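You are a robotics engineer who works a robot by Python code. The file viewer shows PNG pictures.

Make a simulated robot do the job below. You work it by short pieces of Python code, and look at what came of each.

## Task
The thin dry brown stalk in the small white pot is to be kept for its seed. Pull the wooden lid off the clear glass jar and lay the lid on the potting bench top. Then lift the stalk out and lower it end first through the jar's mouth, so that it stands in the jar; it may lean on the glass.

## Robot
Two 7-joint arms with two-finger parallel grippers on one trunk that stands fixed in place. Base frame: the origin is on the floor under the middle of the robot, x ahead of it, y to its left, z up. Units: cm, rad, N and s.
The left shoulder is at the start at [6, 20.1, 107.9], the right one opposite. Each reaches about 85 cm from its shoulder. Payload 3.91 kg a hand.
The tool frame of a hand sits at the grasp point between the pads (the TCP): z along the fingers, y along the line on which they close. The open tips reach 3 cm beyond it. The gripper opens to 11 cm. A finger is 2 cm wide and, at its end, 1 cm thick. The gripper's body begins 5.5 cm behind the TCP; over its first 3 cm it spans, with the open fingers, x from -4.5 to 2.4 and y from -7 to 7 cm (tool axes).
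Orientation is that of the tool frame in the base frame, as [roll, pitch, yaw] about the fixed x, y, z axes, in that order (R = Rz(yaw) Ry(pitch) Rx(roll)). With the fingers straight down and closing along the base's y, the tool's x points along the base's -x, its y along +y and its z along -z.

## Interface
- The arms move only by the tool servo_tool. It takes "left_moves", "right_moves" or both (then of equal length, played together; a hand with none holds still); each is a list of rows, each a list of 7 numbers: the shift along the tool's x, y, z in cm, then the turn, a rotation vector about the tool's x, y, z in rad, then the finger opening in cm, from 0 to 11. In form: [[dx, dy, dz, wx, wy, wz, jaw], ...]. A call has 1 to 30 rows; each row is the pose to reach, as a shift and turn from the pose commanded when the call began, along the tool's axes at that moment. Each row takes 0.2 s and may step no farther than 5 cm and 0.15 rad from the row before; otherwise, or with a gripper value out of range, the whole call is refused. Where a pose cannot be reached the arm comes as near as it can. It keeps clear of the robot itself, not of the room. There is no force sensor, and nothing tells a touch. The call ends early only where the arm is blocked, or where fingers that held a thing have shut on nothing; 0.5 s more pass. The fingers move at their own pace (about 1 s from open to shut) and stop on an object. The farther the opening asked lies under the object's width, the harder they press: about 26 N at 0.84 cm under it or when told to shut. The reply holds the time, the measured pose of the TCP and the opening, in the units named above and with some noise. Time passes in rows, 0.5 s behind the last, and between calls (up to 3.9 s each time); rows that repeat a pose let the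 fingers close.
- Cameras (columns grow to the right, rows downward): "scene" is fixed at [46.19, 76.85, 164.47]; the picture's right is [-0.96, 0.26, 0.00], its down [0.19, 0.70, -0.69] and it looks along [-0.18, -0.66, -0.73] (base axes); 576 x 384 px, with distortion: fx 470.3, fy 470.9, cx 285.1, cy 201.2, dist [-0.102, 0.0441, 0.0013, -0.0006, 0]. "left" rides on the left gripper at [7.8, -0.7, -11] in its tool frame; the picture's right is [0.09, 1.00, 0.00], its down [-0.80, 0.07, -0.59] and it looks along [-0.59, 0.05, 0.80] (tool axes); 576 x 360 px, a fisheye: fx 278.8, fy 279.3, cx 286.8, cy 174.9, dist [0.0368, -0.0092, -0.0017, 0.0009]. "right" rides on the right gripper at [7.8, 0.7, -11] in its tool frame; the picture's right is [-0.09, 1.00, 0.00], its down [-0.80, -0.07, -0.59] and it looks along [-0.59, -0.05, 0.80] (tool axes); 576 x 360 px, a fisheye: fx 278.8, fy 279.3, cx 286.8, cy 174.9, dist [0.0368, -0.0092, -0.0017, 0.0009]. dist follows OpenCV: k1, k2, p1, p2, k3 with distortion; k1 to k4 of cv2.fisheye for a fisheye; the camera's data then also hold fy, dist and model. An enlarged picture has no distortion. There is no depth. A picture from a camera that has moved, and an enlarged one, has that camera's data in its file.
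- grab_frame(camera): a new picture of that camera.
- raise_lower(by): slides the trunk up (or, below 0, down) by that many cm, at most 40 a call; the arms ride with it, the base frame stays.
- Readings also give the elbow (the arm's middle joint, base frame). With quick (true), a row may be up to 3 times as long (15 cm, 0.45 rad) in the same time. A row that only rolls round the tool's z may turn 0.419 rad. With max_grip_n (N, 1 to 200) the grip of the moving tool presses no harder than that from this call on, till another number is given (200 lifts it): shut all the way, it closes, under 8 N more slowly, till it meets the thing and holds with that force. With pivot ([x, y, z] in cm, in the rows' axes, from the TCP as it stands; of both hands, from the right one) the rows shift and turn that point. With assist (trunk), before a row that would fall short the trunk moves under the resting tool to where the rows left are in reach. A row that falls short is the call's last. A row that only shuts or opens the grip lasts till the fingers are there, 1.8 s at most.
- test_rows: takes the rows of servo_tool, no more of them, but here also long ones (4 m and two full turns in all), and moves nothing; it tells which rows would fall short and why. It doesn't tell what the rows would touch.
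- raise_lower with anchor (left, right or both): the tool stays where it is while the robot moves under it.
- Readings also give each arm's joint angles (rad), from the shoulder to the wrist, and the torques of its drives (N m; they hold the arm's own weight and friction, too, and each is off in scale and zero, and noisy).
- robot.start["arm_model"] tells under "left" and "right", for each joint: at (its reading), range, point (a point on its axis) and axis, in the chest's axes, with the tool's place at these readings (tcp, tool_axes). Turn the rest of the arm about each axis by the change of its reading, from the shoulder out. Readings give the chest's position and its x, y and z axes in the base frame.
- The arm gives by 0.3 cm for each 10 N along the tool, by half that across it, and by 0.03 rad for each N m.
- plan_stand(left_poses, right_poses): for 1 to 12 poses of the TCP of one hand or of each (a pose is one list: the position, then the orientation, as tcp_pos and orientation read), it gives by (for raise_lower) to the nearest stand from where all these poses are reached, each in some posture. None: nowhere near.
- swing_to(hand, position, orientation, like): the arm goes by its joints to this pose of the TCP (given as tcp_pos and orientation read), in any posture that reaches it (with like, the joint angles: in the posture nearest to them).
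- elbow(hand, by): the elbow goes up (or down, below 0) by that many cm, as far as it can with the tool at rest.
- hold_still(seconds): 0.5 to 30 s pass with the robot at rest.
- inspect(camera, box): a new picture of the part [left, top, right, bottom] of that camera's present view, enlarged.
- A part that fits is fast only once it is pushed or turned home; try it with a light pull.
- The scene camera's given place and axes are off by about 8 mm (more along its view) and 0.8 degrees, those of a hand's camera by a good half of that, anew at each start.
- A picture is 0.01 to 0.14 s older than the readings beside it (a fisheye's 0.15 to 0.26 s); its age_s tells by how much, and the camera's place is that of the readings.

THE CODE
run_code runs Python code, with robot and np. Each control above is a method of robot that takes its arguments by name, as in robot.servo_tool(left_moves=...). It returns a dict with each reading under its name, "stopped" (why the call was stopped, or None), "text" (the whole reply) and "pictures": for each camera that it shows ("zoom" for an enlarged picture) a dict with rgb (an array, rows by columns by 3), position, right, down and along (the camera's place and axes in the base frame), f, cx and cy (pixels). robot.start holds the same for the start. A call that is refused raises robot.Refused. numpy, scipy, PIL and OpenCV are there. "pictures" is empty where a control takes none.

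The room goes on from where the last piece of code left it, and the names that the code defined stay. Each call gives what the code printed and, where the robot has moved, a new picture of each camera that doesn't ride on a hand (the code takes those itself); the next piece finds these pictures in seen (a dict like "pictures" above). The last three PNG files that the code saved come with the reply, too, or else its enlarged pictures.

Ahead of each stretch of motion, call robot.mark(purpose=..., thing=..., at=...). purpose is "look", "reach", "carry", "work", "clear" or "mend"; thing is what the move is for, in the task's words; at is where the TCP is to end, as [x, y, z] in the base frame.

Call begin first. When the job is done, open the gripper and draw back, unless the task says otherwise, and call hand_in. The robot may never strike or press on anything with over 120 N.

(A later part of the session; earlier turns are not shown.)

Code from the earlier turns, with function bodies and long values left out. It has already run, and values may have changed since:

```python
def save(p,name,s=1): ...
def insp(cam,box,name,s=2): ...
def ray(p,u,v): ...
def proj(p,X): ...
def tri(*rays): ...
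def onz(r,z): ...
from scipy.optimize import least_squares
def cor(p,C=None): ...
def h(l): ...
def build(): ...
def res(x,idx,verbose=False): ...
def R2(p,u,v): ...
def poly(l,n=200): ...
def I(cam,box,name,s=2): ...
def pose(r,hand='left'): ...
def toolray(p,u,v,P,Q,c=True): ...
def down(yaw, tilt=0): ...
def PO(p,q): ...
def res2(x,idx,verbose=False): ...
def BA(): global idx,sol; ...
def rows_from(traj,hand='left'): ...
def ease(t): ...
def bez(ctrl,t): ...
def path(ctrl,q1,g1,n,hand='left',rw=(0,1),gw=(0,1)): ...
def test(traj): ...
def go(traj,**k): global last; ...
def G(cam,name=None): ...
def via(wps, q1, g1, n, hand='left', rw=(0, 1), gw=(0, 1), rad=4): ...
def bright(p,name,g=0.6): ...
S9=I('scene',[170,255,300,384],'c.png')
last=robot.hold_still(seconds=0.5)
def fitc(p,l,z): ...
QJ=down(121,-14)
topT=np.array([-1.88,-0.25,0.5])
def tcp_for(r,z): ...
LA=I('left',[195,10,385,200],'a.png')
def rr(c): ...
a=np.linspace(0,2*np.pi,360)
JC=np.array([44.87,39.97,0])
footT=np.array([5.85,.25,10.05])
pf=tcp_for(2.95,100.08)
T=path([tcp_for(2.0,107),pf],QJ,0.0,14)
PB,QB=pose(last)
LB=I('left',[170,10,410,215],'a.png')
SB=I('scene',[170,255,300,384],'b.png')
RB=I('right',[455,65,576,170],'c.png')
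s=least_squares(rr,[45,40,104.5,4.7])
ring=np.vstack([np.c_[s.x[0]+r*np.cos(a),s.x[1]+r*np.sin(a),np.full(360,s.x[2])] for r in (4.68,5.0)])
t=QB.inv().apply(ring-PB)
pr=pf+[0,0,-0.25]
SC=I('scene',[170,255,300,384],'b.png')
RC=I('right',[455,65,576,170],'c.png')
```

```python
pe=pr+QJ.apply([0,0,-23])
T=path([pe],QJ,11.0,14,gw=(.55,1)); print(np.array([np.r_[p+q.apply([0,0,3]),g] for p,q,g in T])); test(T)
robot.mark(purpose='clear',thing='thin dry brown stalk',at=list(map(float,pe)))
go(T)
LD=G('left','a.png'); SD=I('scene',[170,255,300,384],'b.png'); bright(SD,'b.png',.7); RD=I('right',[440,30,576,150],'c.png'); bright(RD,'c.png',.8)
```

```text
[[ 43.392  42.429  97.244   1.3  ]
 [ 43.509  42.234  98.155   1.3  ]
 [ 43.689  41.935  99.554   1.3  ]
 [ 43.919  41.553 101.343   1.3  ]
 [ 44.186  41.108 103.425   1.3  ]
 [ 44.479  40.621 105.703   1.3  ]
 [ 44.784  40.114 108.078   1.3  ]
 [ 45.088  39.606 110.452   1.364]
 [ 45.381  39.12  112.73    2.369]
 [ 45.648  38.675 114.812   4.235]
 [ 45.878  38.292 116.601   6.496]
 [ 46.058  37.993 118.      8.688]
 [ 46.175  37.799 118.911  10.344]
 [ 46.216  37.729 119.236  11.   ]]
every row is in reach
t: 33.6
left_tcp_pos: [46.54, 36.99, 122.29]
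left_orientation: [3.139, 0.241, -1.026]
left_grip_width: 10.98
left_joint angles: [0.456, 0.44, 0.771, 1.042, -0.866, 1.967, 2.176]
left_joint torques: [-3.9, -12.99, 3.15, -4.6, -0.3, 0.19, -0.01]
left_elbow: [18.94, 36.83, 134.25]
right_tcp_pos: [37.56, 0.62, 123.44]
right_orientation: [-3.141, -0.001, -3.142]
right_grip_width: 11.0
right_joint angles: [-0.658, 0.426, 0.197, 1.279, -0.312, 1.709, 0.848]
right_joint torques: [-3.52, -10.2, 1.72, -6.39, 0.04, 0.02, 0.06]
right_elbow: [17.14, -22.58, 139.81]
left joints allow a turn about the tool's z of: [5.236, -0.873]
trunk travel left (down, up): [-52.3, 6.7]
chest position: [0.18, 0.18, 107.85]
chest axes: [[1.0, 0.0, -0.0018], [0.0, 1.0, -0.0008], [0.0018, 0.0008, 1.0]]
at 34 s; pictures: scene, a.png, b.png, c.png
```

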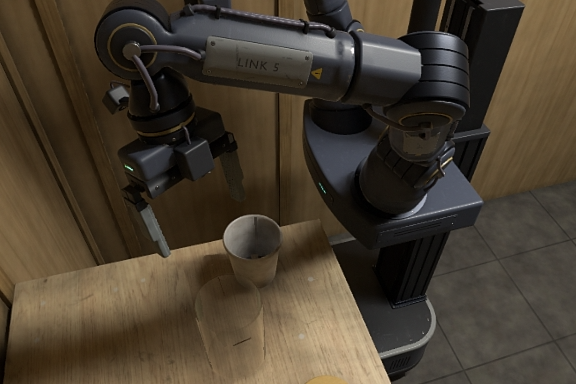

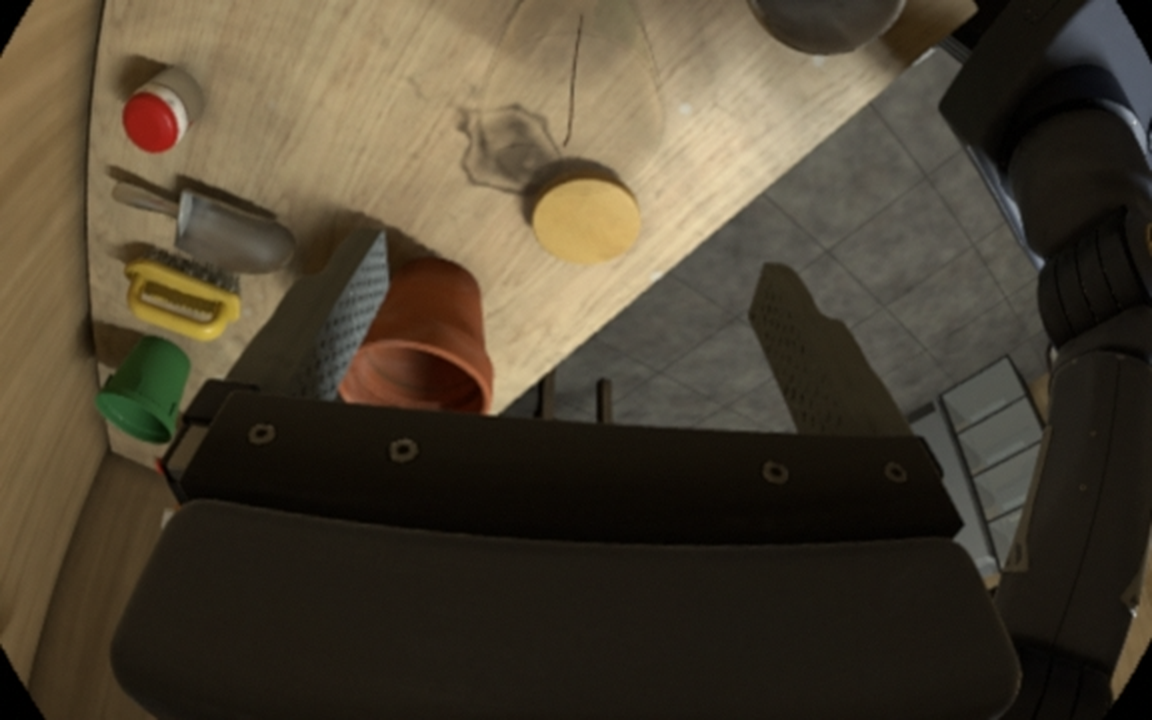

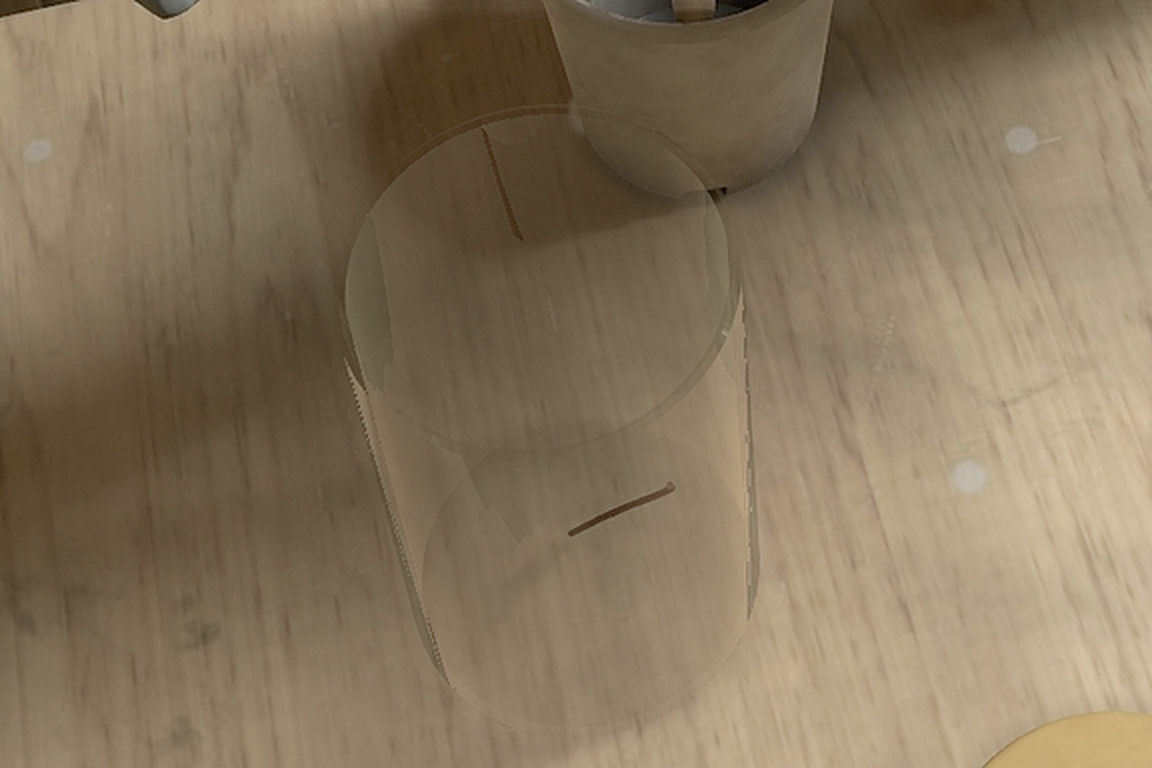

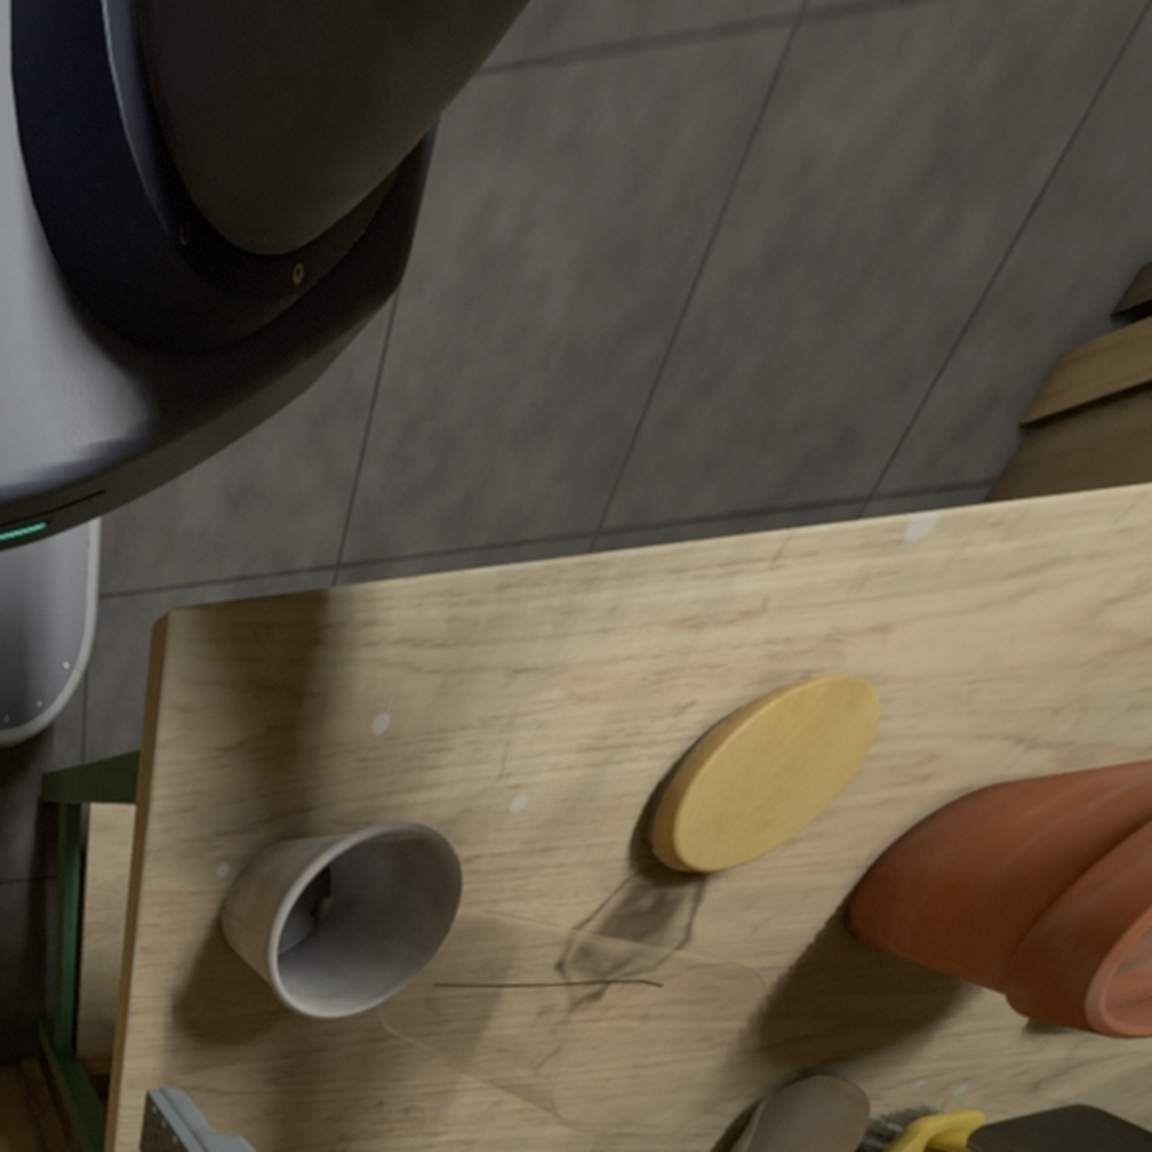

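```python
F,e1=tri(R2(SD,570,534),R2(RD,435,985),R2(LD,582,15)); Tp,e2=tri(R2(SD,670,484),R2(RD,662,986),R2(LD,564,145))
d=Tp-F; print(F,e1,Tp,e2,np.linalg.norm(d),np.degrees(np.arccos(d[2]/np.linalg.norm(d))),np.hypot(*(Tp-JC)[:2]))
```

```text
[45.166 39.022 88.576] [0.05, 0.09, 0.03] [42.757 43.903 99.623] [0.04, 0.07, 0.09] 12.315317812025615 26.23212053702471 4.464648276370605
at 34 s; pictures: none, as the robot has not moved
```

Request:
hand_in()

```text
Handed in.
```

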